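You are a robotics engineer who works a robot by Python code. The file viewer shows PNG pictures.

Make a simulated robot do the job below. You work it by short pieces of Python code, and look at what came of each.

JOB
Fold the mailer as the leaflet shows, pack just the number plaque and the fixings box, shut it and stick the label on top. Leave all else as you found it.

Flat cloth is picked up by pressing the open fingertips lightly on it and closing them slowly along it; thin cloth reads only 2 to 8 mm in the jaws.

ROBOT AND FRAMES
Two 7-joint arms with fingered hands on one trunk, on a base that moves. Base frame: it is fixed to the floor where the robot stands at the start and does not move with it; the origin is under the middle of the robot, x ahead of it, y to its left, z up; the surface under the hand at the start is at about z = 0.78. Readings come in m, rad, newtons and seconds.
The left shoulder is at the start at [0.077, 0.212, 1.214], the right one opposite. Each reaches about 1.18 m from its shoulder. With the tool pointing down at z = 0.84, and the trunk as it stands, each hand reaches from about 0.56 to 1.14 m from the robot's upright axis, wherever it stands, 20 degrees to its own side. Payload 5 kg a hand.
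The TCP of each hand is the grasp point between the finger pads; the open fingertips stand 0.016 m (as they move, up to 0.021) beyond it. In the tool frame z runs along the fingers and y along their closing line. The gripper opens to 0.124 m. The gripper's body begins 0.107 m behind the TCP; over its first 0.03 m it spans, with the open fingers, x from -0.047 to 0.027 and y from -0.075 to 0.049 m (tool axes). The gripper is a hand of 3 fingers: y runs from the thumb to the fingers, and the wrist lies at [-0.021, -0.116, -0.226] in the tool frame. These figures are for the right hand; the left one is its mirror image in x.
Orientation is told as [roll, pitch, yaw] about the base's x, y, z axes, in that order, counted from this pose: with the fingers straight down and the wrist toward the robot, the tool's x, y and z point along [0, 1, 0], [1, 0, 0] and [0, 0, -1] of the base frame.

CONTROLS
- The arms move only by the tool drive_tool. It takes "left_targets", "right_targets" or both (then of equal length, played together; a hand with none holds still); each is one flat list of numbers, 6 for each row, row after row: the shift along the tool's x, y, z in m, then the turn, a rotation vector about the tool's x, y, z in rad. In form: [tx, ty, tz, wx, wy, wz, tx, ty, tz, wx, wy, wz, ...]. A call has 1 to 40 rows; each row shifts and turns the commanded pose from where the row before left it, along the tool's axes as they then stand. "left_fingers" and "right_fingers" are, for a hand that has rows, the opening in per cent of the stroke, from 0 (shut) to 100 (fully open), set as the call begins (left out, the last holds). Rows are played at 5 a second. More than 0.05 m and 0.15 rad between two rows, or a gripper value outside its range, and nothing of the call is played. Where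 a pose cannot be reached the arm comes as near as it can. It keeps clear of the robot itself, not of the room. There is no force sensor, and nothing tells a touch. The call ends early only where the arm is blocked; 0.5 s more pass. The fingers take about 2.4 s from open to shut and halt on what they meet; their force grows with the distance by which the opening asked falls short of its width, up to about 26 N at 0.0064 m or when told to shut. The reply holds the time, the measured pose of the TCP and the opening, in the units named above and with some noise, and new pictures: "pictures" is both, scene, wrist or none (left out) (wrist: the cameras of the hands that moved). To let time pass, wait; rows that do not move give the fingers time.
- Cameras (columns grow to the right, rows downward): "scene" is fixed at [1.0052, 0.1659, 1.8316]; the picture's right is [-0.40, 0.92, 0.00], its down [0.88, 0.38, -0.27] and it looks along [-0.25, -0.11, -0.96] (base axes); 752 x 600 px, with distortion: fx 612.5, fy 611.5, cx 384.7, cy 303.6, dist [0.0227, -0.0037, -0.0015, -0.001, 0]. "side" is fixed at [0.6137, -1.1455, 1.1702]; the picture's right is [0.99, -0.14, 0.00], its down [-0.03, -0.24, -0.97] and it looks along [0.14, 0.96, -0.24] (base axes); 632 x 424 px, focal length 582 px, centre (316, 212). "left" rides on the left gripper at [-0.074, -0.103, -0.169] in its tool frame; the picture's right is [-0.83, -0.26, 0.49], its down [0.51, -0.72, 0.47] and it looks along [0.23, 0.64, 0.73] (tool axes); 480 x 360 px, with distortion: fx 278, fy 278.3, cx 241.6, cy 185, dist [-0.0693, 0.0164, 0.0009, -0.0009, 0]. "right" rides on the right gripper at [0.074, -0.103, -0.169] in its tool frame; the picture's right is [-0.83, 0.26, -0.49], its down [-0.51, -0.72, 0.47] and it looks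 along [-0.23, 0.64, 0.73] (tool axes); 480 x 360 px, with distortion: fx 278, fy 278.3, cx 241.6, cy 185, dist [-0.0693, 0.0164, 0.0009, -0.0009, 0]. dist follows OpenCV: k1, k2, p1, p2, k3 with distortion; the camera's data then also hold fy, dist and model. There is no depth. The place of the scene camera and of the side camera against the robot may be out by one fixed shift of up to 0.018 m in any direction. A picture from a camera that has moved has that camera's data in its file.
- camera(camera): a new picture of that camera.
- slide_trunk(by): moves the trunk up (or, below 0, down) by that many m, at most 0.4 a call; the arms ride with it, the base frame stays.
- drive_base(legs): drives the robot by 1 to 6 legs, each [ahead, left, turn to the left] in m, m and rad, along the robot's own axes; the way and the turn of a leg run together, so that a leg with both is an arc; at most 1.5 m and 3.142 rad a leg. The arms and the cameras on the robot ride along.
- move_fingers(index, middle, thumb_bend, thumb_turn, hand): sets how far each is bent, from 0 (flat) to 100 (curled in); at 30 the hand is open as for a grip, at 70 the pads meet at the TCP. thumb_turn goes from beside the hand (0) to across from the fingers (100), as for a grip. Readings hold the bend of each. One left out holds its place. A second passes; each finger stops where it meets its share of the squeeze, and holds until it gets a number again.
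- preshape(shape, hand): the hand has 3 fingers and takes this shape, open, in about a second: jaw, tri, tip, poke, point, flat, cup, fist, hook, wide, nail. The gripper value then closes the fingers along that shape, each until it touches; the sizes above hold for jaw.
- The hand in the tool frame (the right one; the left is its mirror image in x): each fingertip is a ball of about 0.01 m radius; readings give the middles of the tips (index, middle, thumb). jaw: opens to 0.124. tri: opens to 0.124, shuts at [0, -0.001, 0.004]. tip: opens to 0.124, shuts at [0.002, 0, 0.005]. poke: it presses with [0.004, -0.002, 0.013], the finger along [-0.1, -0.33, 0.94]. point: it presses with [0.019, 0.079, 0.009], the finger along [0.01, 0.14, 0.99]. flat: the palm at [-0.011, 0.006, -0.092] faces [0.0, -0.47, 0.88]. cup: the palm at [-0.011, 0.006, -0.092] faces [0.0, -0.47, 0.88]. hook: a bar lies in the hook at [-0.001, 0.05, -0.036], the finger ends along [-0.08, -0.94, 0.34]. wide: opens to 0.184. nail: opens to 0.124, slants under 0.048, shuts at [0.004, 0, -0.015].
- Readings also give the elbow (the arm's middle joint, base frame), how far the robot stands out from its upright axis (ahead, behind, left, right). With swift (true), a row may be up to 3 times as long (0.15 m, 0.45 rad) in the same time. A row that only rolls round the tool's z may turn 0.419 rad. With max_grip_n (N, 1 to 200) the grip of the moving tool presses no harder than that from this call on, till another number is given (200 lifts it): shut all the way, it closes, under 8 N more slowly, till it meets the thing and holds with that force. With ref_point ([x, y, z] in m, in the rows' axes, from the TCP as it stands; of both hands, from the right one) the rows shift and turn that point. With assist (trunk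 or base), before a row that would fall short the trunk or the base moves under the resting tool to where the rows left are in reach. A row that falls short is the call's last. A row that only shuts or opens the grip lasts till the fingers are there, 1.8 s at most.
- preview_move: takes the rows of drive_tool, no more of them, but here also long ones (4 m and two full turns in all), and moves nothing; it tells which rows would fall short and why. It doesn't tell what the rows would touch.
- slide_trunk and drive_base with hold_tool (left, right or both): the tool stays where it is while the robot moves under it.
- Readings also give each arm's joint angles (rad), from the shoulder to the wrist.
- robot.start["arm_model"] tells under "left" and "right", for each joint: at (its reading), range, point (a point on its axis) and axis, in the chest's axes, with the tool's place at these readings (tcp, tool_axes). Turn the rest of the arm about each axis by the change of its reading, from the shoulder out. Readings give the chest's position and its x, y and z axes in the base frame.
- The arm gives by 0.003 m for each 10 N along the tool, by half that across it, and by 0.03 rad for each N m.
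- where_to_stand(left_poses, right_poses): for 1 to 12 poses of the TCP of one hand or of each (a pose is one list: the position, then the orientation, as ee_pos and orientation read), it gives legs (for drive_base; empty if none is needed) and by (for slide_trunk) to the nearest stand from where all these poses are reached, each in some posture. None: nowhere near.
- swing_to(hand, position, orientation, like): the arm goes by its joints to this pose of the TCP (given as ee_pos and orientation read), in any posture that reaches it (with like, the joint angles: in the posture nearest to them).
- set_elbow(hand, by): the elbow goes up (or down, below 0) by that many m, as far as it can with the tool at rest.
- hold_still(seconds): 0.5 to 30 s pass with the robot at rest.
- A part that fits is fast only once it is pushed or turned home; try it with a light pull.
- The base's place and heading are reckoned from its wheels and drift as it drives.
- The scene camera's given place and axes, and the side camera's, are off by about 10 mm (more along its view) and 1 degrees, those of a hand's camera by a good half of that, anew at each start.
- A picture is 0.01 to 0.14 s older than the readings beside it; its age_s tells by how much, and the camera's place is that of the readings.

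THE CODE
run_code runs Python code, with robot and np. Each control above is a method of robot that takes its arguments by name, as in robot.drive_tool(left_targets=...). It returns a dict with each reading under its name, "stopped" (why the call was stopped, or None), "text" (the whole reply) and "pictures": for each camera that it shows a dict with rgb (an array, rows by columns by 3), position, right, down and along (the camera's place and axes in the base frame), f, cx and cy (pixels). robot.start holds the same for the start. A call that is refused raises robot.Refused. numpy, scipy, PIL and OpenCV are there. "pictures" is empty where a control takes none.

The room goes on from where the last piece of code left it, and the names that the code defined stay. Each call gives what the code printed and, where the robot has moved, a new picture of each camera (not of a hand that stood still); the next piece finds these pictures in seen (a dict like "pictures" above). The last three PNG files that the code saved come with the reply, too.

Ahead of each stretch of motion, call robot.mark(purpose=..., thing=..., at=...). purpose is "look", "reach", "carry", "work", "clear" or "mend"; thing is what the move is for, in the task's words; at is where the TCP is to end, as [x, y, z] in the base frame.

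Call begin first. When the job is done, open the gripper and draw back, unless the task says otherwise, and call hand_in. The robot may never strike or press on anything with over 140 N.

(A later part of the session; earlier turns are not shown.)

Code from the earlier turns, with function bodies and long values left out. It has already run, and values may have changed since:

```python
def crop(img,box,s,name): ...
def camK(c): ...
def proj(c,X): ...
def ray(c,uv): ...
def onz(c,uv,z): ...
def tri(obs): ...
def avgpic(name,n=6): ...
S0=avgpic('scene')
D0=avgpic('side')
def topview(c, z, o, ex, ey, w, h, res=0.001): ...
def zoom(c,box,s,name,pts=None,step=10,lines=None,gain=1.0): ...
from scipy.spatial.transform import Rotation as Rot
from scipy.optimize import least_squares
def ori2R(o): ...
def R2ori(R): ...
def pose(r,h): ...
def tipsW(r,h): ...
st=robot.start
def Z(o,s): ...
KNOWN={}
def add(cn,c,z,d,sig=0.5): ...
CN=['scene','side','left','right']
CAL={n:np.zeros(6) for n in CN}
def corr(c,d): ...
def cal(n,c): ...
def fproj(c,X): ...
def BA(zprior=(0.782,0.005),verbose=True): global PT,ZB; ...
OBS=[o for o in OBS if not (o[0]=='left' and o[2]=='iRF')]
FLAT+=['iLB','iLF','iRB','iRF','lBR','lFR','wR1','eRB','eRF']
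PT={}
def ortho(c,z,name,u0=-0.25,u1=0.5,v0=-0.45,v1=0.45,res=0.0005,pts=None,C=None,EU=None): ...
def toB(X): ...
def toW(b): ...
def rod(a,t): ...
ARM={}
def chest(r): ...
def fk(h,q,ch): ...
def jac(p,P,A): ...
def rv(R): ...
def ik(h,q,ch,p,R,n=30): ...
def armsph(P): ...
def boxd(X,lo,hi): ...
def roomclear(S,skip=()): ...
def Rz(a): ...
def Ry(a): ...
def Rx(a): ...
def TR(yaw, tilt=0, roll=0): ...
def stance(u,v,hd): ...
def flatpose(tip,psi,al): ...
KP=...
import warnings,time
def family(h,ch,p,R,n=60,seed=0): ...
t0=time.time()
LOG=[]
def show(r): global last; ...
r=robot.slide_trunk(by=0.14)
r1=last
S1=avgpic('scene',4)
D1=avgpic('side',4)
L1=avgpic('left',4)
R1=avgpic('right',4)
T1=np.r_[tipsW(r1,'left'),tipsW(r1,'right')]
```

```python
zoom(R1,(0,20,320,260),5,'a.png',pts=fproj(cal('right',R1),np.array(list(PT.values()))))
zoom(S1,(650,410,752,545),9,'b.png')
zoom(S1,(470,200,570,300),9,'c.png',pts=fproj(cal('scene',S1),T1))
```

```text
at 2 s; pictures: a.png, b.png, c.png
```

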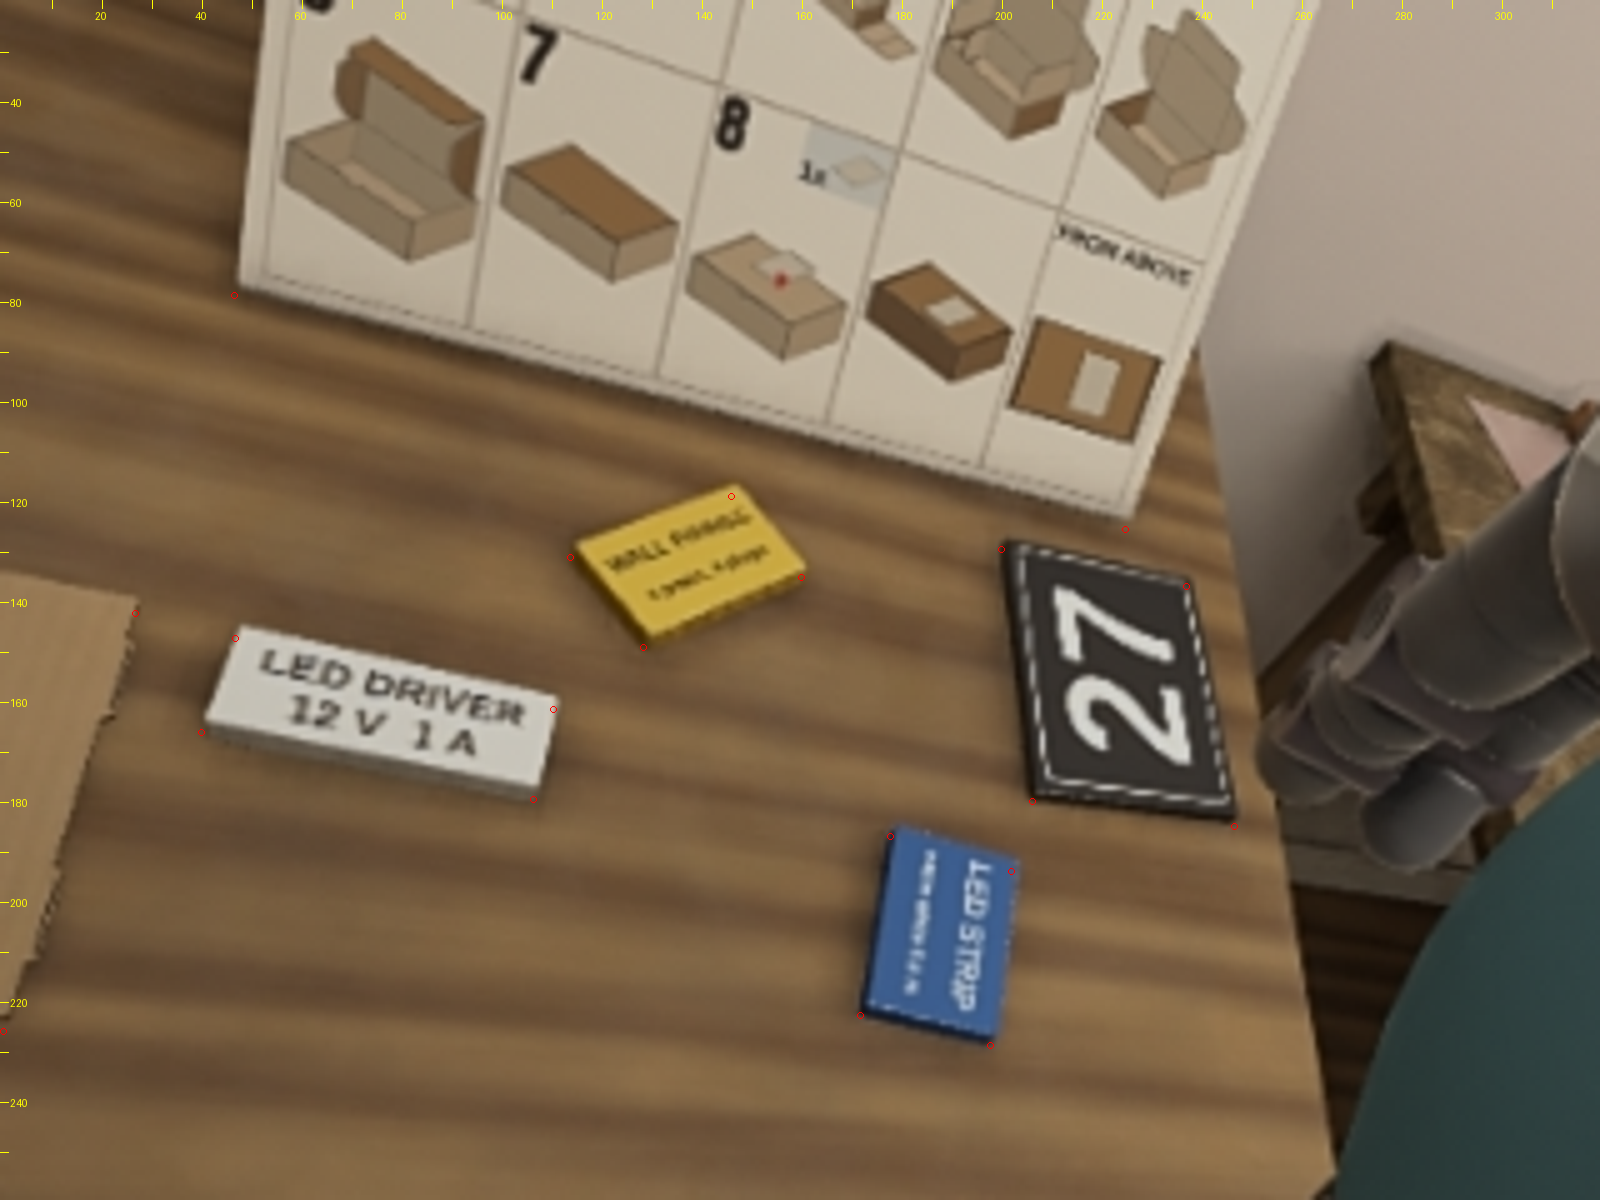

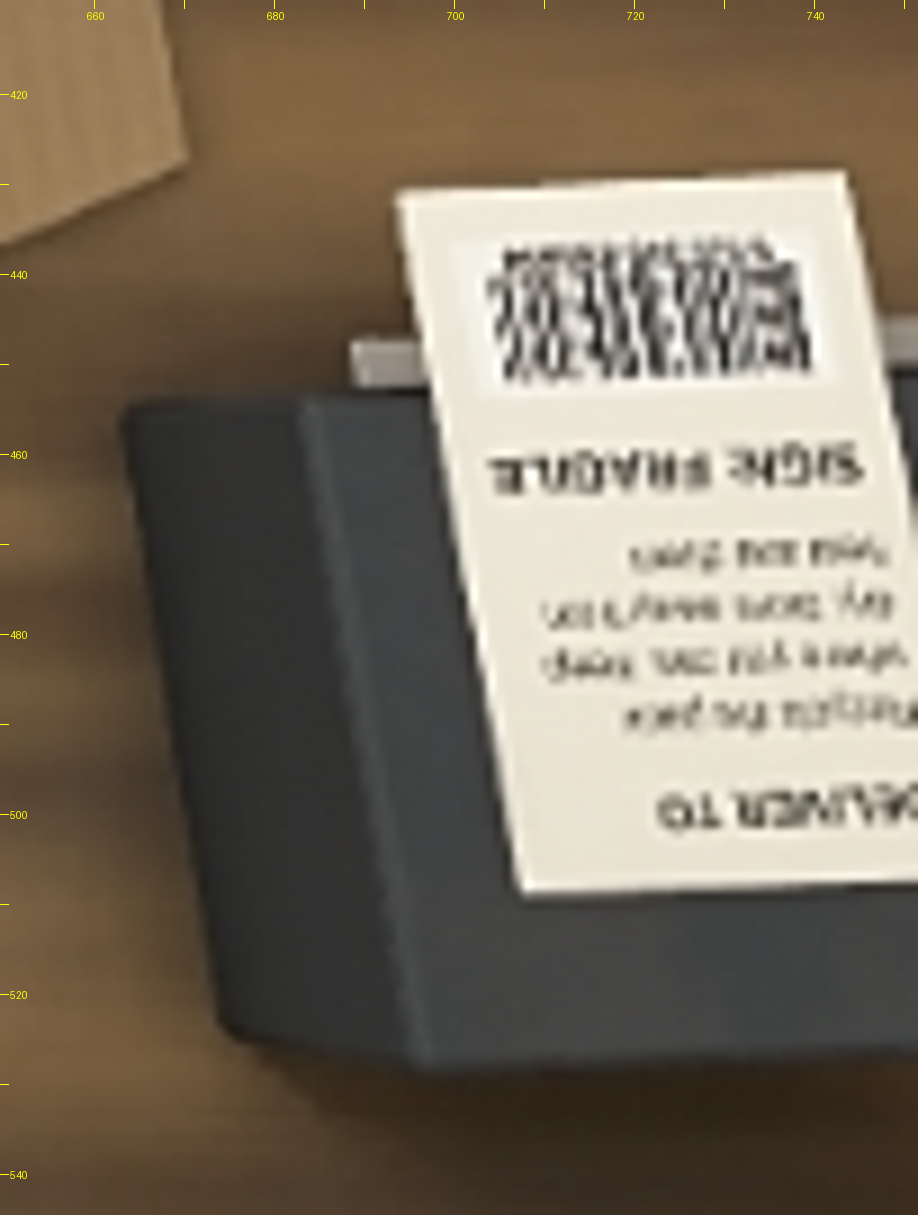

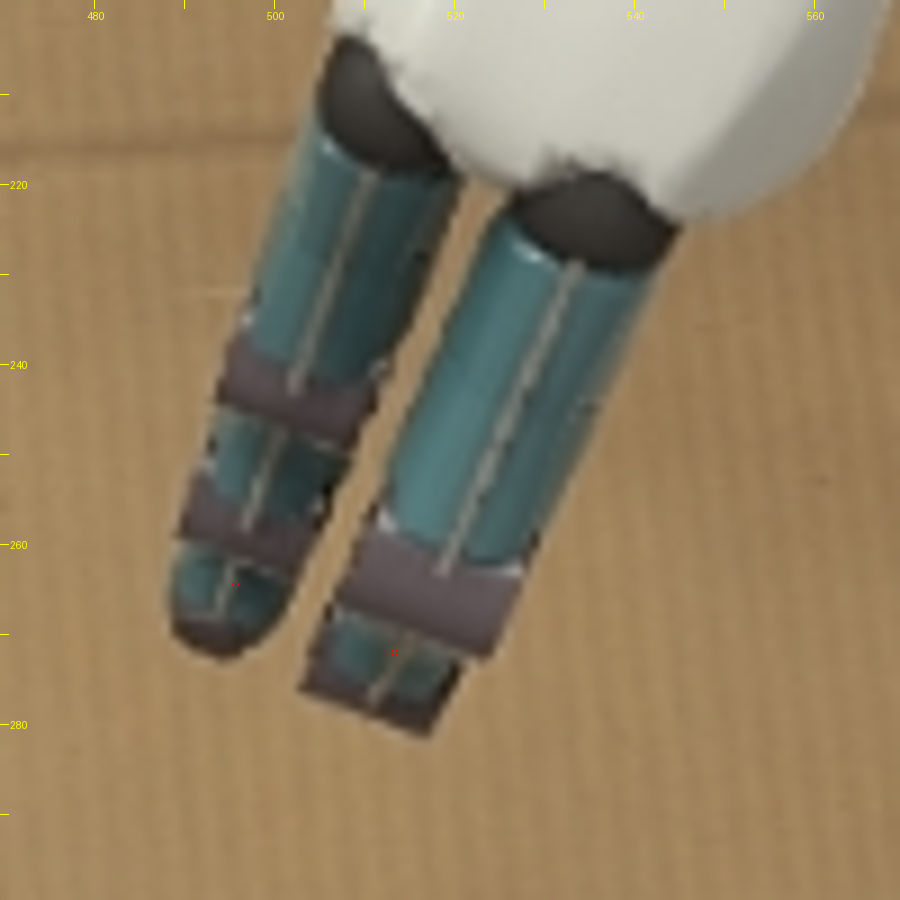

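```python
for i,n in enumerate(['Li','Lm','Lt','Ri','Rm','Rt']): KNOWN[n+'1']=T1[i]
add('side',D1,Z((150,80),9),dict(Rt1=(205,195),Lt1=(512,370),Li1=(1088,368),Rm1=(1170,212),lbNL=(1141,788),lbNR=(1243,825),lbFR=(1525,789),lbFL=(1420,756)),0.6)
add('scene',S1,Z((650,410),9),dict(lbNR=(395,191),lbNL=(845,171),lbFR=(522,894)))
add('scene',S1,Z((470,200),9),dict(Li1=(225,605)),0.8)
add('left',L1,Z((40,230),9),dict(lbFR=(457,283),lbNR=(583,620),lbNL=(355,895),lbFL=(257,523),wL1=(862,700),wL0=(958,903)),0.7)
add('left',L1,Z((200,0),5),dict(wR1=(290,797),wR0=(386,853),lBR=(386,1100),eRB=(585,933),bBR=(590,1222),sRB1=(644,1278),sRB0=(741,1351),sRF1=(916,1481),sRF0=(1043,1576),bFR=(1150,1636),iRB=(946,795),dr2=(1036,708),dr1=(1163,762),dr3=(1240,467),dr0=(1378,504),fx2=(966,278),fx3=(1112,230),fx0=(1172,373),fx1=(1013,422),lfL=(559,640),pl2=(1117,57)),0.6)
add('right',R1,Z((0,20),5),dict(dr2=(239,625),dr3=(559,696),dr0=(539,787),dr1=(205,720),fx1=(573,544),fx2=(737,484),fx3=(807,566),fx0=(647,638),st2=(896,824),st3=(1019,859),st0=(996,1036),st1=(866,1004),pl2=(1007,539),pl3=(1194,577),pl1=(1036,792),pl0=(1241,817),lfL=(237,283),lfR=(1131,518),iRB=(138,598),iRF=(6,1017)),0.6)
def BA(zprior=(0.782,0.005),verbose=True):
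    global PT,ZB,VD
    names=sorted({o[2] for o in OBS if o[2] not in KNOWN})
    names=[n for n in names if sum(o[2]==n for o in OBS)>1]
    X0=[PT[n] if n in PT else tri([(cal(o[0],o[1]),o[3]) for o in OBS if o[2]==n])[0] for n in names]
    idx={n:i for i,n in enumerate(names)}
    groups={}
    for o in OBS:
        if o[2] in idx or o[2] in KNOWN: groups.setdefault((o[0],tuple(np.round(o[1]['position'],4))),[]).append(o)
    hv=[k for k in groups if k[0] in('left','right')];nv=len(hv)
    def res(x):
        C=x[:24].reshape(4,6);zb=x[24];V=x[25:25+6*nv].reshape(-1,6);X=x[25+6*nv:].reshape(-1,3);r=[]
        for k,os in groups.items():
            d=C[CN.index(k[0])]; c=corr(os[0][1],d)
            P_=np.array([KNOWN[o[2]] if o[2] in KNOWN else X[idx[o[2]]] for o in os])
            uv=fproj(c,P_)
            if k in hv:
                uv2=fproj(corr(os[0][1],d+V[hv.index(k)]),P_); m=np.array([o[2] not in KNOWN for o in os]); uv[m]=uv2[m]
            r.append(((uv-np.array([o[3] for o in os]))/np.array([o[4] for o in os])[:,None]).ravel())
        r.append((C[:2,:3]/0.014).ravel());r.append((C[:2,3:]/0.015).ravel());r.append((C[2:,:3]/0.004).ravel());r.append((C[2:,3:]/0.01).ravel())
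        r.append((V[:,:3]/0.0007).ravel());r.append((V[:,3:]/0.002).ravel())
        r.append(np.array([(X[idx[n],2]-zb)/0.0004 for n in FLAT]))
        r.append(np.array([(X[idx['tabR'],2]-zb+0.002)/0.001,(zb-zprior[0])/zprior[1]]))
        for g in ['st','dr','fx','pl']:
            z=np.array([X[idx[g+str(i)],2] for i in range(4)]); r.append((z-z.mean())/0.0003)
        return np.concatenate(r)
    x0=np.r_[np.array([CAL[n] for n in CN]).ravel(),0.782,np.zeros(6*nv),np.ravel(X0)]
    s=least_squares(res,x0,loss='soft_l1',f_scale=1.5,x_scale=0.01)
    for i,n in enumerate(CN): CAL[n]=s.x[6*i:6*i+6]
    ZB=s.x[24];VD=s.x[25:25+6*nv].reshape(-1,6)
    PT={n:s.x[25+6*nv+3*i:28+6*nv+3*i] for i,n in enumerate(names)}
    if verbose:
        print('rms',np.sqrt(np.mean(s.fun**2)),'zb',ZB);print(VD)
        for n in CN: print(n,np.round(CAL[n],4))
        for o in OBS:
            if o[2] in KNOWN: print('  tip',o[0],o[2],np.round(fproj(cal(o[0],o[1]),KNOWN[o[2]])[0]-o[3],1))
BA()
ev=(PT['bFL']+PT['bBL']-PT['bFR']-PT['bBR']);ev[2]=0;ev/=np.linalg.norm(ev)
eu=np.array([ev[1],-ev[0],0]); C0=(PT['bFL']+PT['bBL']+PT['bFR']+PT['bBR'])/4; C0[2]=ZB; BW=np.array([eu,ev,[0,0,1.]]).T
print('centre',C0,'az',np.degrees(np.arctan2(eu[1],eu[0])))
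for n in ['bFL','bBR','lbNL','lbNR','lbFL','lbFR','pl0','pl1','pl2','pl3','tabR','iLF','iRF']: print(n,np.round(toB(PT[n])*1000,1))
```

```text
rms 0.5603328880266095 zb 0.7841976559808029
[[-0.0005 -0.0002 -0.0011 -0.0019  0.0011  0.0016]
 [ 0.0008 -0.0006 -0.0006 -0.0032 -0.0015 -0.001 ]
 [ 0.0001  0.0004  0.0005  0.0022 -0.0001 -0.002 ]
 [-0.0002  0.0005  0.0002  0.0023  0.0005  0.0012]]
scene [-0.0072 -0.0094  0.0053  0.0069  0.003  -0.0171]
side [ 0.0124  0.0008  0.      0.004   0.0104 -0.005 ]
left [ 0.0058  0.0034 -0.0008  0.003  -0.0026 -0.0037]
right [-0.001   0.0011  0.0016 -0.0004  0.0041 -0.0026]
  tip side Rt0 [-0.7  1.6]
  tip side Lt0 [0.1 0.6]
  tip side Rm0 [-0.8  2.2]
  tip scene Rt0 [0.1 0.1]
  tip scene Ri0 [ 1.4 -0.3]
  tip scene Li0 [-0.1 -1.3]
  tip left Li0 [ 1.1 -0.1]
  tip left Lm0 [1.1 1.9]
  tip left Lt0 [ 0.1 -1.4]
  tip right Ri0 [-0.7  1. ]
  tip right Rm0 [-1.3  1.9]
  tip right Rt0 [-0.3 -1.6]
  tip side Rt1 [ 0.4 -0.9]
  tip side Lt1 [ 0.4 -1.2]
  tip side Li1 [ 0.5 -1. ]
  tip side Rm1 [ 0.7 -0.5]
  tip scene Li1 [ 0.4 -1.7]
centre [0.5626 0.2444 0.7842] az 25.56790358088787
bFL [-88.6 131.1   0.1]
bBR [  88.6 -131.3   -0. ]
lbNL [320.9 279.7  73. ]
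lbNR [320.4 203.5  72.1]
lbFL [439.6 281.1  71.7]
lbFR [434.8 202.9  72.8]
pl0 [  62.8 -772.2    7.2]
pl1 [  58.3 -663.2    7.2]
pl2 [ 205.9 -656.     7.1]
pl3 [ 212.1 -764.6    7.3]
tabR [-183.8 -800.9   -3.1]
iLF [-79.8 315.    0. ]
iRF [ -80.4 -313.9    0.1]
at 2 s; pictures: none, as the robot has not moved
```

```python
MOUNT={}
for h in ['left','right']:
    K,d,Rc,pc=camK(robot.start['pictures'][h]);p,R=pose(st,h)
    MOUNT[h]=(R.T@(pc-p),R.T@Rc.T);print(MOUNT[h])
def posefromcam(h,c):
    K,d,Rc,pc=camK(c);R=Rc.T@MOUNT[h][1].T;return pc-R@MOUNT[h][0],R
for h in ['left','right']:
    for i in range(4):
        c=robot.camera(camera=h)['pictures'][h];p,R=posefromcam(h,c);print(h,p,R2ori(R))
    print(r1[h+'_ee_pos'],r1[h+'_orientation'],fk(h,r1[h+'_joint angles'],chest(r1))[0])
print(robot.camera(camera='left')['text'])
```

```text
(array([-0.0742, -0.1022, -0.1688]), array([[-0.8294,  0.5079,  0.2327],
       [-0.2622, -0.7216,  0.6407],
       [ 0.4933,  0.4704,  0.7317]]))
(array([ 0.0737, -0.1039, -0.1685]), array([[-0.8304, -0.5065, -0.2322],
       [ 0.2606, -0.7214,  0.6417],
       [-0.4926,  0.4723,  0.731 ]]))
left [0.6259 0.1928 1.0488] [-0.0059  0.0005  0.0001]
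left [0.6259 0.1928 1.0488] [-0.0059  0.0005  0.0001]
left [0.6259 0.1928 1.0488] [-0.0059  0.0005  0.0001]
left [0.6259 0.1928 1.0488] [-0.0059  0.0005  0.0001]
[0.6271, 0.1935, 1.0491] [-0.005, 0.003, -0.001] [0.628  0.1943 1.0482]
right [ 0.6101 -0.3319  1.1237] [0.0024 0.0046 0.0005]
right [ 0.6101 -0.3319  1.1237] [0.0024 0.0046 0.0005]
right [ 0.6101 -0.3319  1.1237] [0.0024 0.0046 0.0005]
right [ 0.6101 -0.3319  1.1237] [0.0024 0.0046 0.0005]
[0.6105, -0.3324, 1.1236] [0.003, 0.004, 0.001] [ 0.6104 -0.3313  1.1231]
taken
at 2 s; pictures: none, as the robot has not moved
```

```python
def stance(u,v,hd,r=None): 
    c,R=chest(r1); return np.array([u,v,-ZB])+Rz(hd)@c,Rz(hd)@R
for sv in [(-0.78,-0.08,0)]:
    ch=stance(*sv);print(sv)
    for h,n,(p,R) in KP:
        if n in('plaque','plaque2','label'):continue
        F=family(h,ch,p,R,110)
        G=[f for f in F if f[0][0]>0.02 and f[1]>0.08]
        print(h,n,len(F),len(G))
        for br,sel in [('A',lambda q:q[1]<1.57 and q[5]<0),('B',lambda q:q[1]>1.57)]:
            g=sorted([f for f in G if sel(f[2])],key=lambda f:f[3][2])
            if g: print('   ',br,len(g),'lo',np.round(g[0][3],2),np.round(g[0][2],1),'hi',np.round(g[-1][3],2),np.round(g[-1][2],1))
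```

```text
(-0.78, -0.08, 0)
right backIn 67 54
    A 21 lo [-0.45 -0.46  0.25] [ 0.9  0.4 -0.3  0.8  1.3 -1.4 -1.7] hi [-0.31 -0.31  0.42] [ 1.5 -0.   2.3  0.8 -1.2 -1.5 -2.4]
right backUp 67 37
    A 17 lo [-0.58 -0.31  0.14] [ 0.5  0.   0.2  1.5  0.8 -1.6 -1.3] hi [-0.38 -0.58  0.54] [ 1.7  0.7 -2.4  1.5 -2.8 -0.3 -2.2]
right front0 65 24
    A 18 lo [-0.9  -0.29  0.12] [-0.2  0.  -0.1  2.1  0.5 -1.2 -0.8] hi [-0.4  -0.59  0.47] [ 1.5  0.7 -2.5  2.1 -0.3 -0.8  1.7]
right front1 66 42
    A 28 lo [-0.77 -0.34  0.1 ] [ 0.1  0.1 -0.1  2.1  0.5 -1.4 -0.5] hi [-0.4  -0.6   0.54] [ 1.7  0.8 -2.4  2.1  0.1 -0.6  1.5]
right side0 70 11
    A 7 lo [-0.85 -0.27  0.11] [-0.1 -0.1  0.2  2.1  0.4 -1.3 -0.7] hi [-0.44 -0.64  0.5 ] [ 1.6  0.9 -2.5  2.1 -0.2 -0.7  1.9]
right roll 50 39
    A 24 lo [-0.55 -0.28  0.15] [ 0.6 -0.  -0.1  1.5  0.7 -1.8 -1.3] hi [-0.32 -0.47  0.57] [ 1.8  0.4 -2.4  1.5  2.8 -0.4 -1.5]
right pack 66 45
    A 32 lo [-0.61 -0.22  0.13] [ 0.4 -0.1 -0.5  1.6 -0.3 -1.3  0.5] hi [-0.29 -0.37  0.51] [ 1.6  0.2 -2.2  1.6  0.6 -1.   1.9]
left hold0 53 21
    A 18 lo [-0.7   0.12  0.11] [ 0.2 -0.  -0.1  1.9  0.1 -1.5 -0.3] hi [-0.35  0.38  0.57] [ 1.8  0.6 -2.5  1.9  0.4 -0.6  1.7]
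left hold1 54 15
    A 15 lo [-0.83  0.14  0.11] [-0.   0.  -0.1  2.2  0.1 -1.4 -0.2] hi [-0.76  0.36  0.16] [ 0.1  0.5 -0.5  2.2  0.3 -1.3  0.3]
left hold2 48 16
    A 9 lo [-0.58  0.13  0.14] [ 0.5 -0.   0.1  1.6  0.3 -1.9 -1.2] hi [-0.55  0.37  0.23] [ 0.7  0.6 -0.6  1.6  0.9 -1.5 -0.7]
left side0 85 24
    A 13 lo [-0.79  0.11  0.1 ] [ 0.1 -0.1  0.6  2.   0.6 -1.5 -1. ] hi [-0.3   0.06  0.49] [ 1.6 -0.2  2.5  2.  -0.6 -1.5 -2.7]
left roll 61 15
    A 9 lo [-0.55  0.24  0.16] [ 0.6  0.2 -0.   1.5  0.9 -1.8 -1.4] hi [-0.54  0.38  0.24] [ 0.7  0.6 -0.5  1.5  1.3 -1.4 -1.2]
at 2 s; pictures: none, as the robot has not moved
```

```python
az=np.arctan2(eu[1],eu[0]);b=np.array(last['robot x, y, heading'])
goal=toW([-0.78,-0.11,0])[:2];th=az-np.radians(3)-b[2]
d=goal-b[:2];a=b[2]+th/2;leg=np.array([[np.cos(a),np.sin(a)],[-np.sin(a),np.cos(a)]])@d/np.sinc(th/2/np.pi)
print(leg,th)
robot.mark(purpose='reach',thing='mailer',at=[float(x) for x in toW([-0.15,0.05,0.266])])
r=robot.drive_base(legs=[[float(leg[0]),float(leg[1]),float(th)]]);show(r);print(r['stands out'],toB(np.r_[r['robot x, y, heading'][:2],0]),r['text'][:200])
```

```text
[-0.1283 -0.1705] 0.3918842227591117
t 4.9 stopped None base [-0.0927, -0.1971, 0.38] trunk [-0.549, 0.015]
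  left tcp [-143.6   40.8  268.2] ori [ 0.1 -0.1 21.8] elbow [-0.512  0.329  0.239] q [ 0.68  0.57 -0.4   2.15  0.46 -1.74  0.62] w 0.1235
  right tcp [-194.9 -481.8  342.1] ori [ 0.2  0.  21.9] elbow [-0.614 -0.713  0.808] q [-0.4   2.21  0.28  2.16  1.05 -0.64  1.35] w 0.1238
[0.722, 0.26, 0.548, 0.689] [-0.7817 -0.1154 -0.7842] clock: 4.9
left_ee_pos: [0.4155, 0.2192, 1.0524]
left_orientation: [0.002, -0.001, 0.38]
left_gripper_width: 0.1235
left_shape: jaw
left_bend: [30.0, 30.0, 30.0, 97.0]
left_fingertips: [[-0.0092, 0.07
at 5 s; pictures: scene, right, left, side
```

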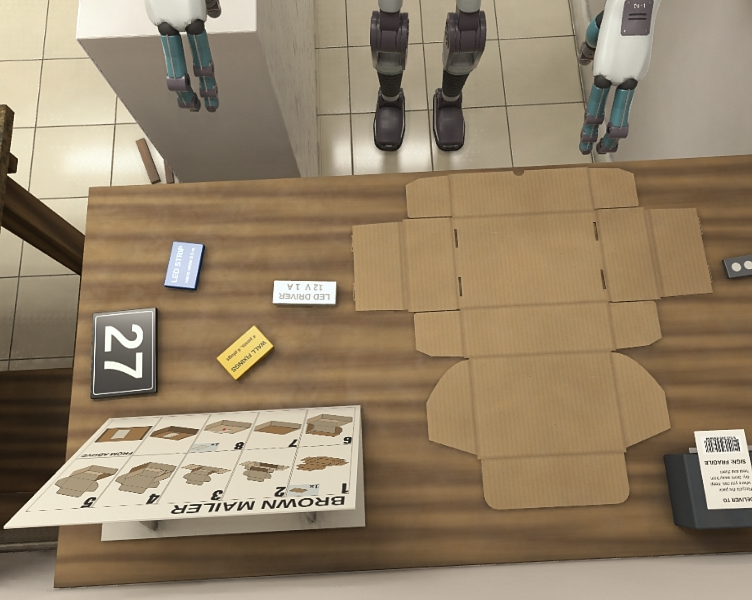

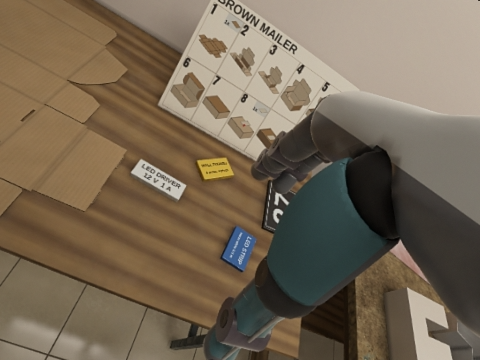

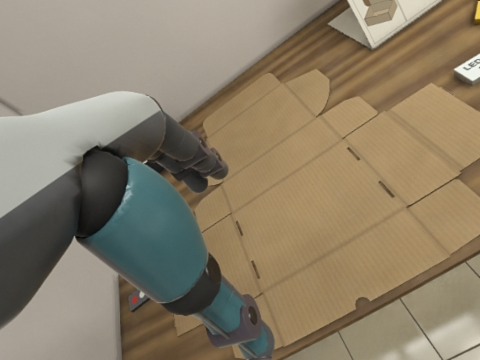

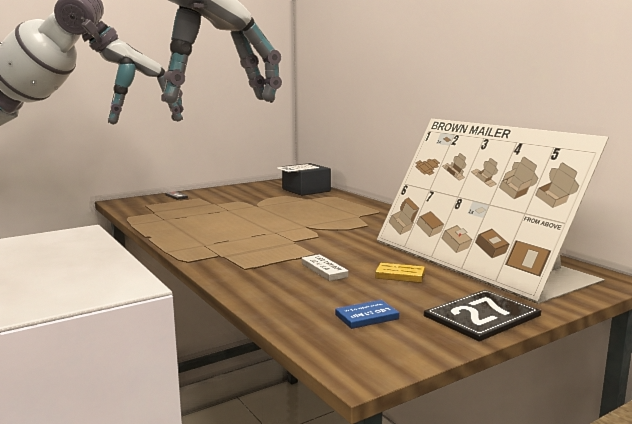

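```python
# table frame from here on
TW=BW.T.copy();tW=-BW.T@C0
def c2t(c,TW_=None,tW_=None):
    A=TW if TW_ is None else TW_;t=tW if tW_ is None else tW_
    c=dict(c);c['position']=A@c['position']+t
    for k in['right','down','along']:c[k]=A@c[k]
    return c
FIX={'scene':c2t(cal('scene',S0)),'side':c2t(cal('side',D0))}
PTB={n:toB(X) for n,X in PT.items()}
def tcam(n,c):
    if n in FIX: d=dict(FIX[n]);d['rgb']=c['rgb'];return d
    return c2t(cal(n,c))
def pic(n,k=3): 
    raw=avgpic(n,k);c=tcam(n,raw);c['raw']={a:b for a,b in raw.items() if a!='rgb'};return c
def tpose(r,h): p,R=pose(r,h);return TW@p+tW,TW@R
def ttips(r,h): p,R=tpose(r,h);return p+np.array(r[h+'_fingertips'])@R.T
def tchest(r): c,R=chest(r);return TW@c+tW,TW@R
r2=last
S2,D2,L2,R2=[pic(n) for n in CN]
T2=np.r_[ttips(r2,'left'),ttips(r2,'right')]
AP=np.array(list(PTB.values()))
zoom(D2,(100,50,290,135),9,'a.png',pts=fproj(D2,T2))
zoom(L2,(190,0,480,350),5,'b.png',pts=fproj(L2,AP))
zoom(R2,(0,40,300,290),5,'c.png',pts=fproj(R2,AP))
```

```text
at 5 s; pictures: a.png, b.png, c.png
```

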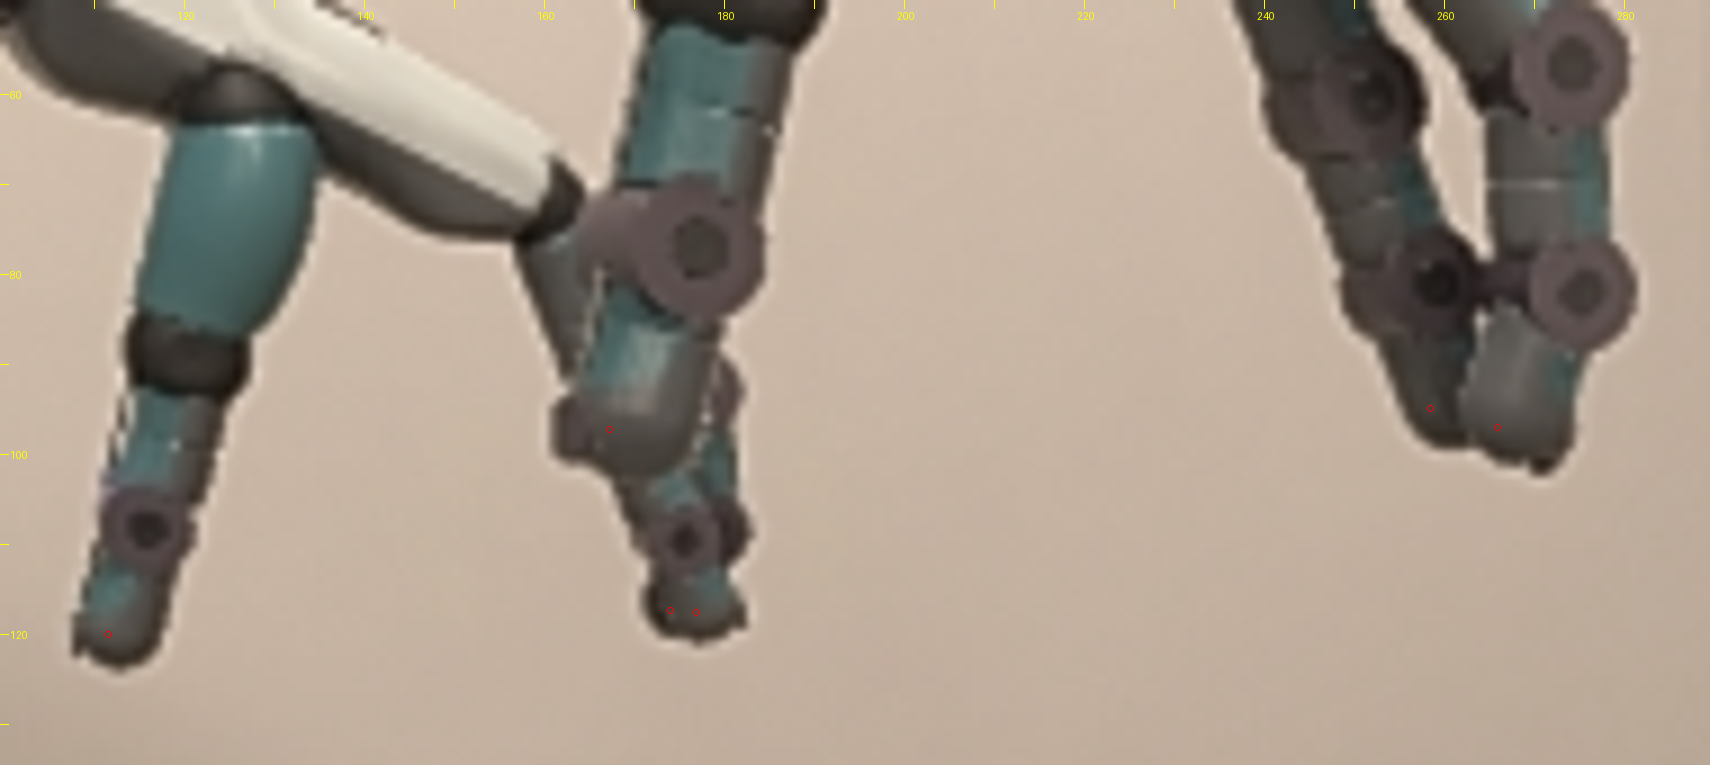

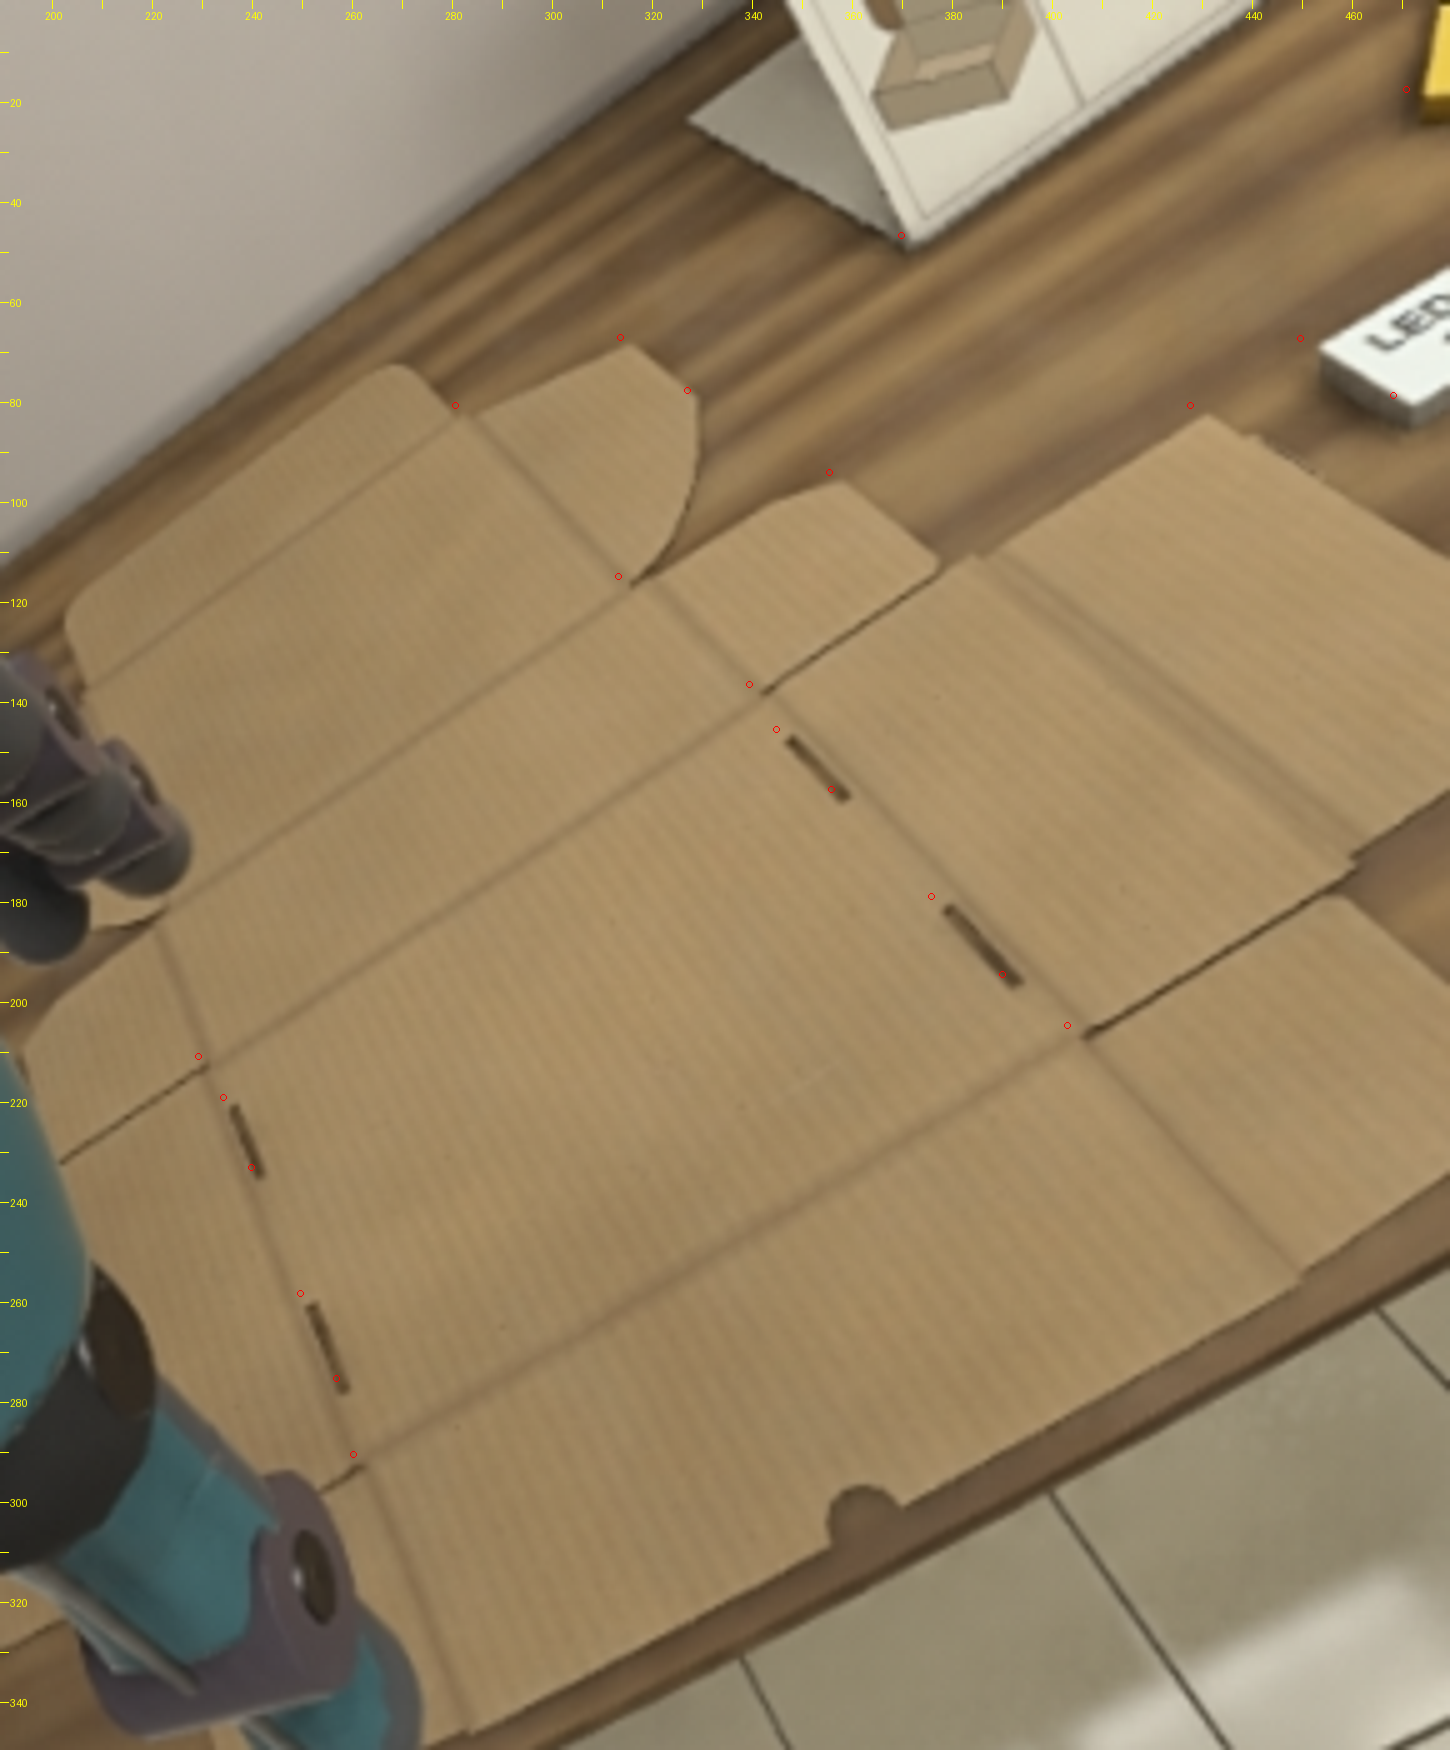

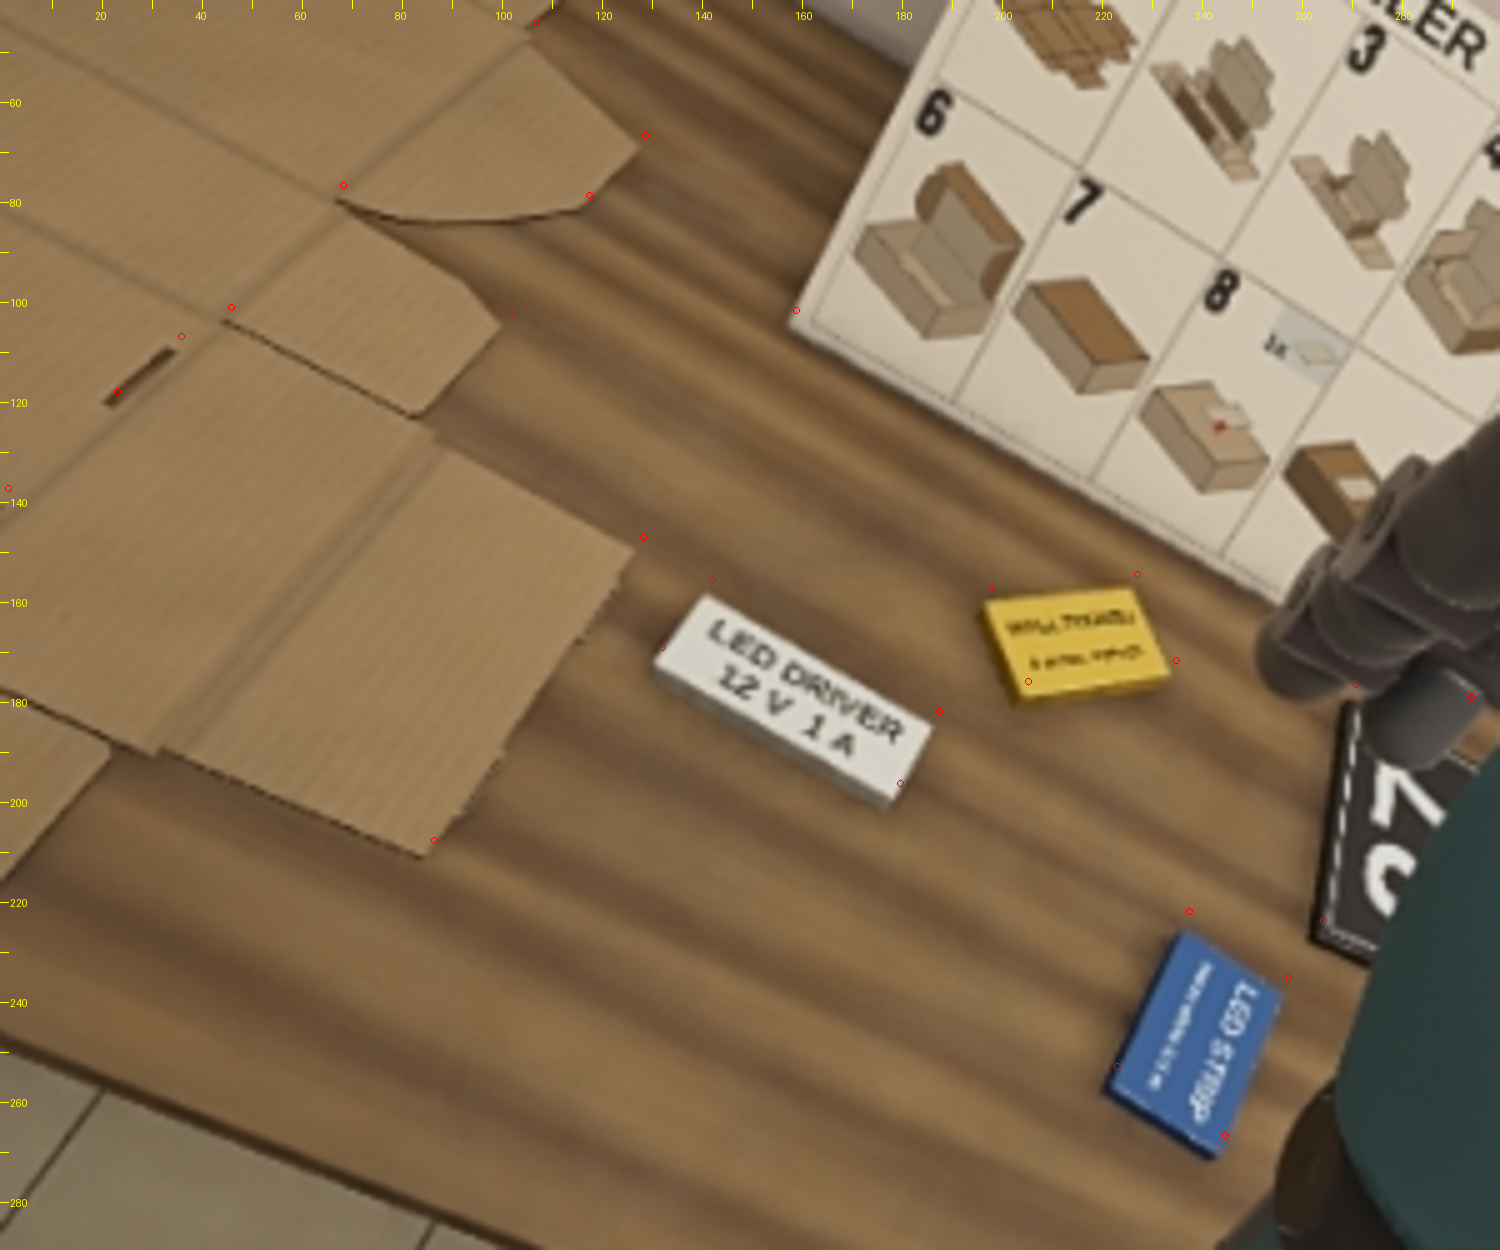

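```python
def mk(z,d): return [(k,np.array(z(*v))) for k,v in d.items()]
oL=mk(Z((190,0),5),dict(wR1=(629,343),wR0=(697,397),lBR=(630,586),eRB=(843,480),bBR=(763,694),sRB1=(789,738),sRB0=(846,799),sRF1=(947,906),sRF0=(1019,986),bFR=(1085,1037),iRB=(1210,413),dr2=(1319,346),dr1=(1412,406),lfL=(913,244),bBL=(208,1066),sLB1=(233,1105),sLB0=(261,1178),sLF1=(311,1303),sLF0=(345,1392),bFL=(363,1466)))
oR=mk(Z((0,40),5),dict(wR1=(641,148),wR0=(583,208),lBR=(335,199),eRB=(502,325),bBR=(222,321),sRB1=(172,350),sRB0=(106,405),iRB=(636,550),iRF=(426,856),dr2=(704,594),dr1=(654,663),dr3=(932,727),dr0=(893,799),lfL=(789,325),fx1=(985,603),fx2=(1132,588),fx3=(1170,674),fx0=(1021,698),st2=(1183,928),st3=(1283,995),st0=(1219,1153),st1=(1109,1083)))
tD=[(2,Z((100,50),9)(120,628)),(0,Z((100,50),9)(700,603)),(5,Z((100,50),9)(640,412)),(4,Z((100,50),9)(1515,408))]
print(r1['chest axes'],r2['chest axes'],r2['chest position'],r2['left_joint angles'],r1['left_joint angles'])
def fitoff(views,tips=(),sig=(0.01,0.01,0.004,0.004,0.004,0.02),piv=(-0.78,-0.11,0.3)):
    piv=np.array(piv)
    def tr(x):
        A=Rot.from_rotvec(x[3:]).as_matrix();return A,piv+x[:3]-A@piv
    def res(x):
        A,t=tr(x);r=[x/np.array(sig)]
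        for c,os in views:
            r.append((fproj(c2t(c,A,t),[PTB[k] if isinstance(k,str) else k for k,_ in os])-np.array([u for _,u in os])).ravel()/0.6)
        for c,X,uv in tips: r.append((fproj(c,A@X+t)[0]-uv)/0.7)
        return np.concatenate(r)
    s=least_squares(res,np.zeros(6),x_scale=0.01);A,t=tr(s.x)
    print('fit',s.x,'rms',np.sqrt(np.mean(s.fun**2)),'shift at box',A@np.array([-0.14,0,0])+t-np.array([-0.14,0,0]));return A,t
tp=[(D2,T2[i],np.array(uv)) for i,uv in tD]
fitoff([(L2,oL)],tp[:2]);fitoff([(R2,oR)],tp[2:]);A,t=fitoff([(L2,oL),(R2,oR)],tp)
A4,t4=fitoff([(L2,oL),(R2,oR)],tp,sig=(0.01,0.01,0.004,1e-5,1e-5,0.02))
zoom(S2,(560,60,660,170),9,'a.png',pts=fproj(S2,T2@A.T+t))
zoom(S2,(140,10,240,120),9,'b.png',pts=fproj(S2,T2@A.T+t))
```

```text
[[0.9835, 0.0001, -0.181], [-0.0001, 1.0, -0.0001], [0.181, 0.0001, 0.9835]] [[0.9129, 0.3673, -0.1783], [-0.3732, 0.9278, 0.0007], [0.1657, 0.0659, 0.984]] [-0.0973, -0.1956, 1.3697] [0.679, 0.571, -0.403, 2.149, 0.456, -1.737, 0.618] [0.675, 0.571, -0.401, 2.15, 0.457, -1.733, 0.618]
fit [ 0.0043  0.0007 -0.0008 -0.0011 -0.0033  0.0017] rms 0.4857204477855488 shift at box [0.0051 0.0014 0.0012]
fit [ 0.0047 -0.0002 -0.0006 -0.0026 -0.0039  0.0014] rms 0.368841052318874 shift at box [ 0.0057 -0.0001  0.0016]
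fit [ 0.0049  0.0008 -0.001  -0.0038 -0.0032  0.0017] rms 0.6647533385335814 shift at box [0.0056 0.0008 0.0006]
fit [ 0.0054 -0.0012  0.0024 -0.     -0.      0.0026] rms 0.7779170950630664 shift at box [0.0051 0.0005 0.0024]
at 5 s; pictures: a.png, b.png
```

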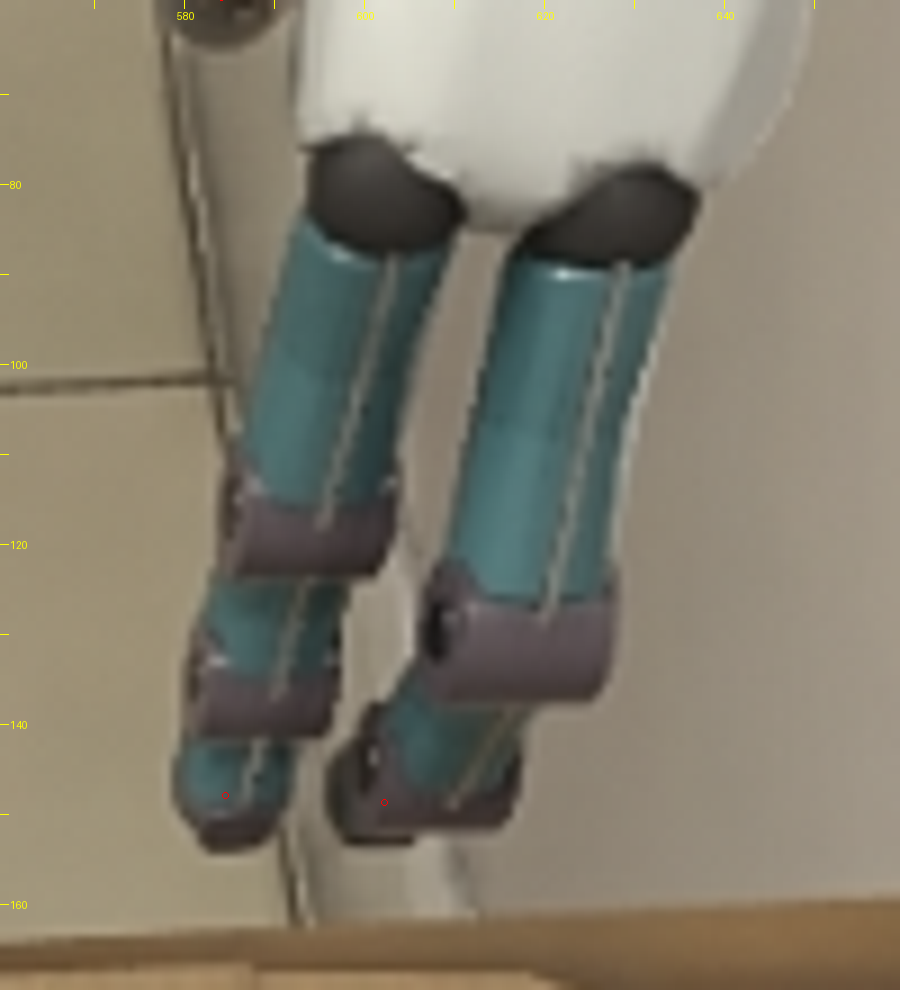

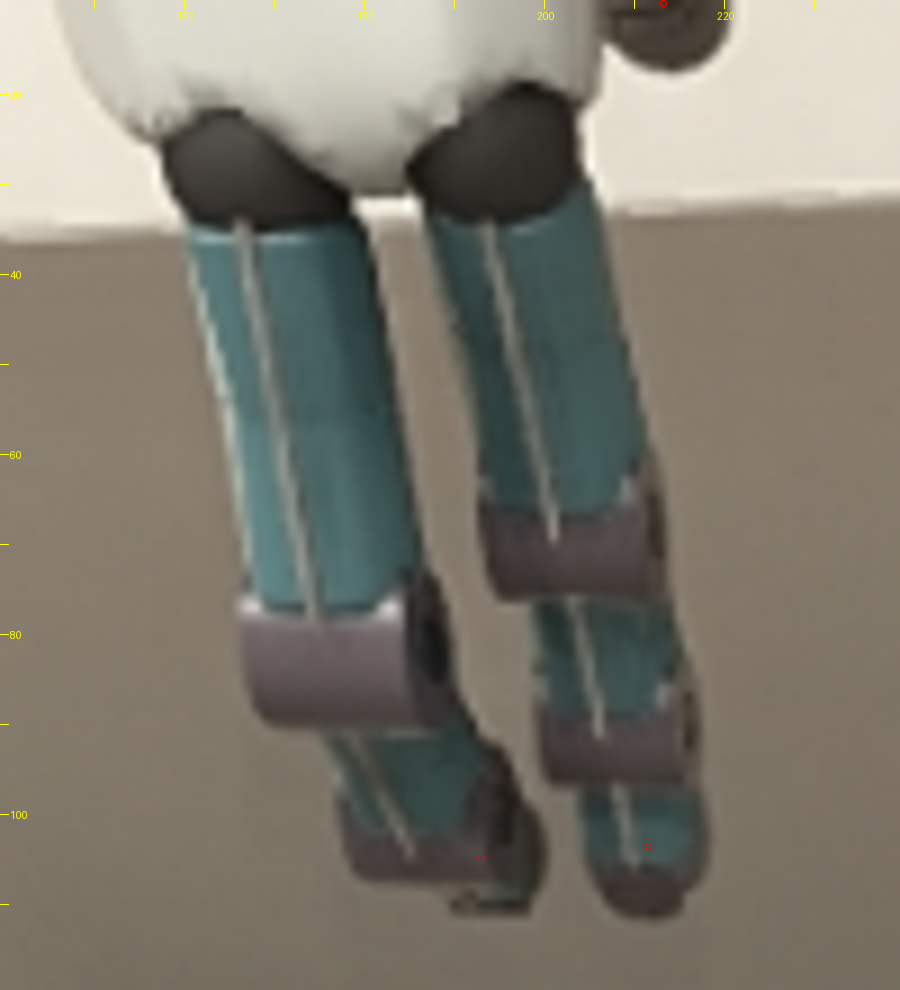

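```python
TW=A4@TW;tW=A4@tW+t4
def t2w(p): return TW.T@(np.array(p,float)-tW)
def mark(purpose,thing,p): robot.mark(purpose=purpose,thing=thing,at=[round(float(x),3) for x in t2w(p)])
def show(r):
    global last
    last=r;LOG.append({k:v for k,v in r.items() if k!='pictures'})
    print('t',r.get('clock'),'stopped',r['stopped'],'trunk',r['trunk travel left (down, up)'])
    for h in ['left','right']:
        p,R=tpose(r,h);s=''
        if h in CMD: s='err %s %s'%(np.round((p-CMD[h][0])*1000,1),np.round(np.degrees(rv(R@CMD[h][1].T)),1))
        print(' ',h,'tcp',np.round(p*1000,1),s,'elbow',np.round(TW@r[h+'_elbow']+tW,2),'q',np.round(r[h+'_joint angles'],2),'w',r[h+'_gripper_width'])
        print('     tips',np.round(ttips(r,h)*1000,1).tolist(),r[h+'_bend'])
CMD={}
mark('reach','mailer',tpose(last,'right')[0])
r=robot.preshape(shape='flat',hand='right');show(r);print(r['right_fingertips'],r['right_bend'])
D3=pic('side');S3=pic('scene')
zoom(D3,(100,0,360,140),6,'a.png',pts=fproj(D3,ttips(r,'right')))
zoom(S3,(100,0,300,200),6,'b.png',pts=fproj(S3,ttips(r,'right')))
```

```text
t 5.8 stopped None trunk [-0.549, 0.015]
  left tcp [-137.1   42.8  270.2]  elbow [-0.51  0.33  0.24] q [ 0.68  0.57 -0.4   2.15  0.46 -1.74  0.62] w 0.1235
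     tips [[-66.7, 29.3, 266.7], [-64.7, 54.3, 265.5], [-209.2, 46.9, 268.1]] [30.0, 30.0, 30.0, 97.0]
  right tcp [-187.6 -479.4  344.9]  elbow [-0.61 -0.71  0.81] q [-0.4   2.21  0.28  2.16  1.05 -0.64  1.35] w 0.1189
     tips [[-69.4, -471.4, 373.3], [-63.8, -502.4, 362.4], [-120.0, -425.0, 400.3]] [2.0, 4.0, 33.0, 18.0]
[[0.0156, 0.1174, -0.0284], [-0.015, 0.125, -0.0176], [0.0587, 0.064, -0.0553]] [2.0, 4.0, 33.0, 18.0]
at 6 s; pictures: scene, right, side, a.png, b.png
```

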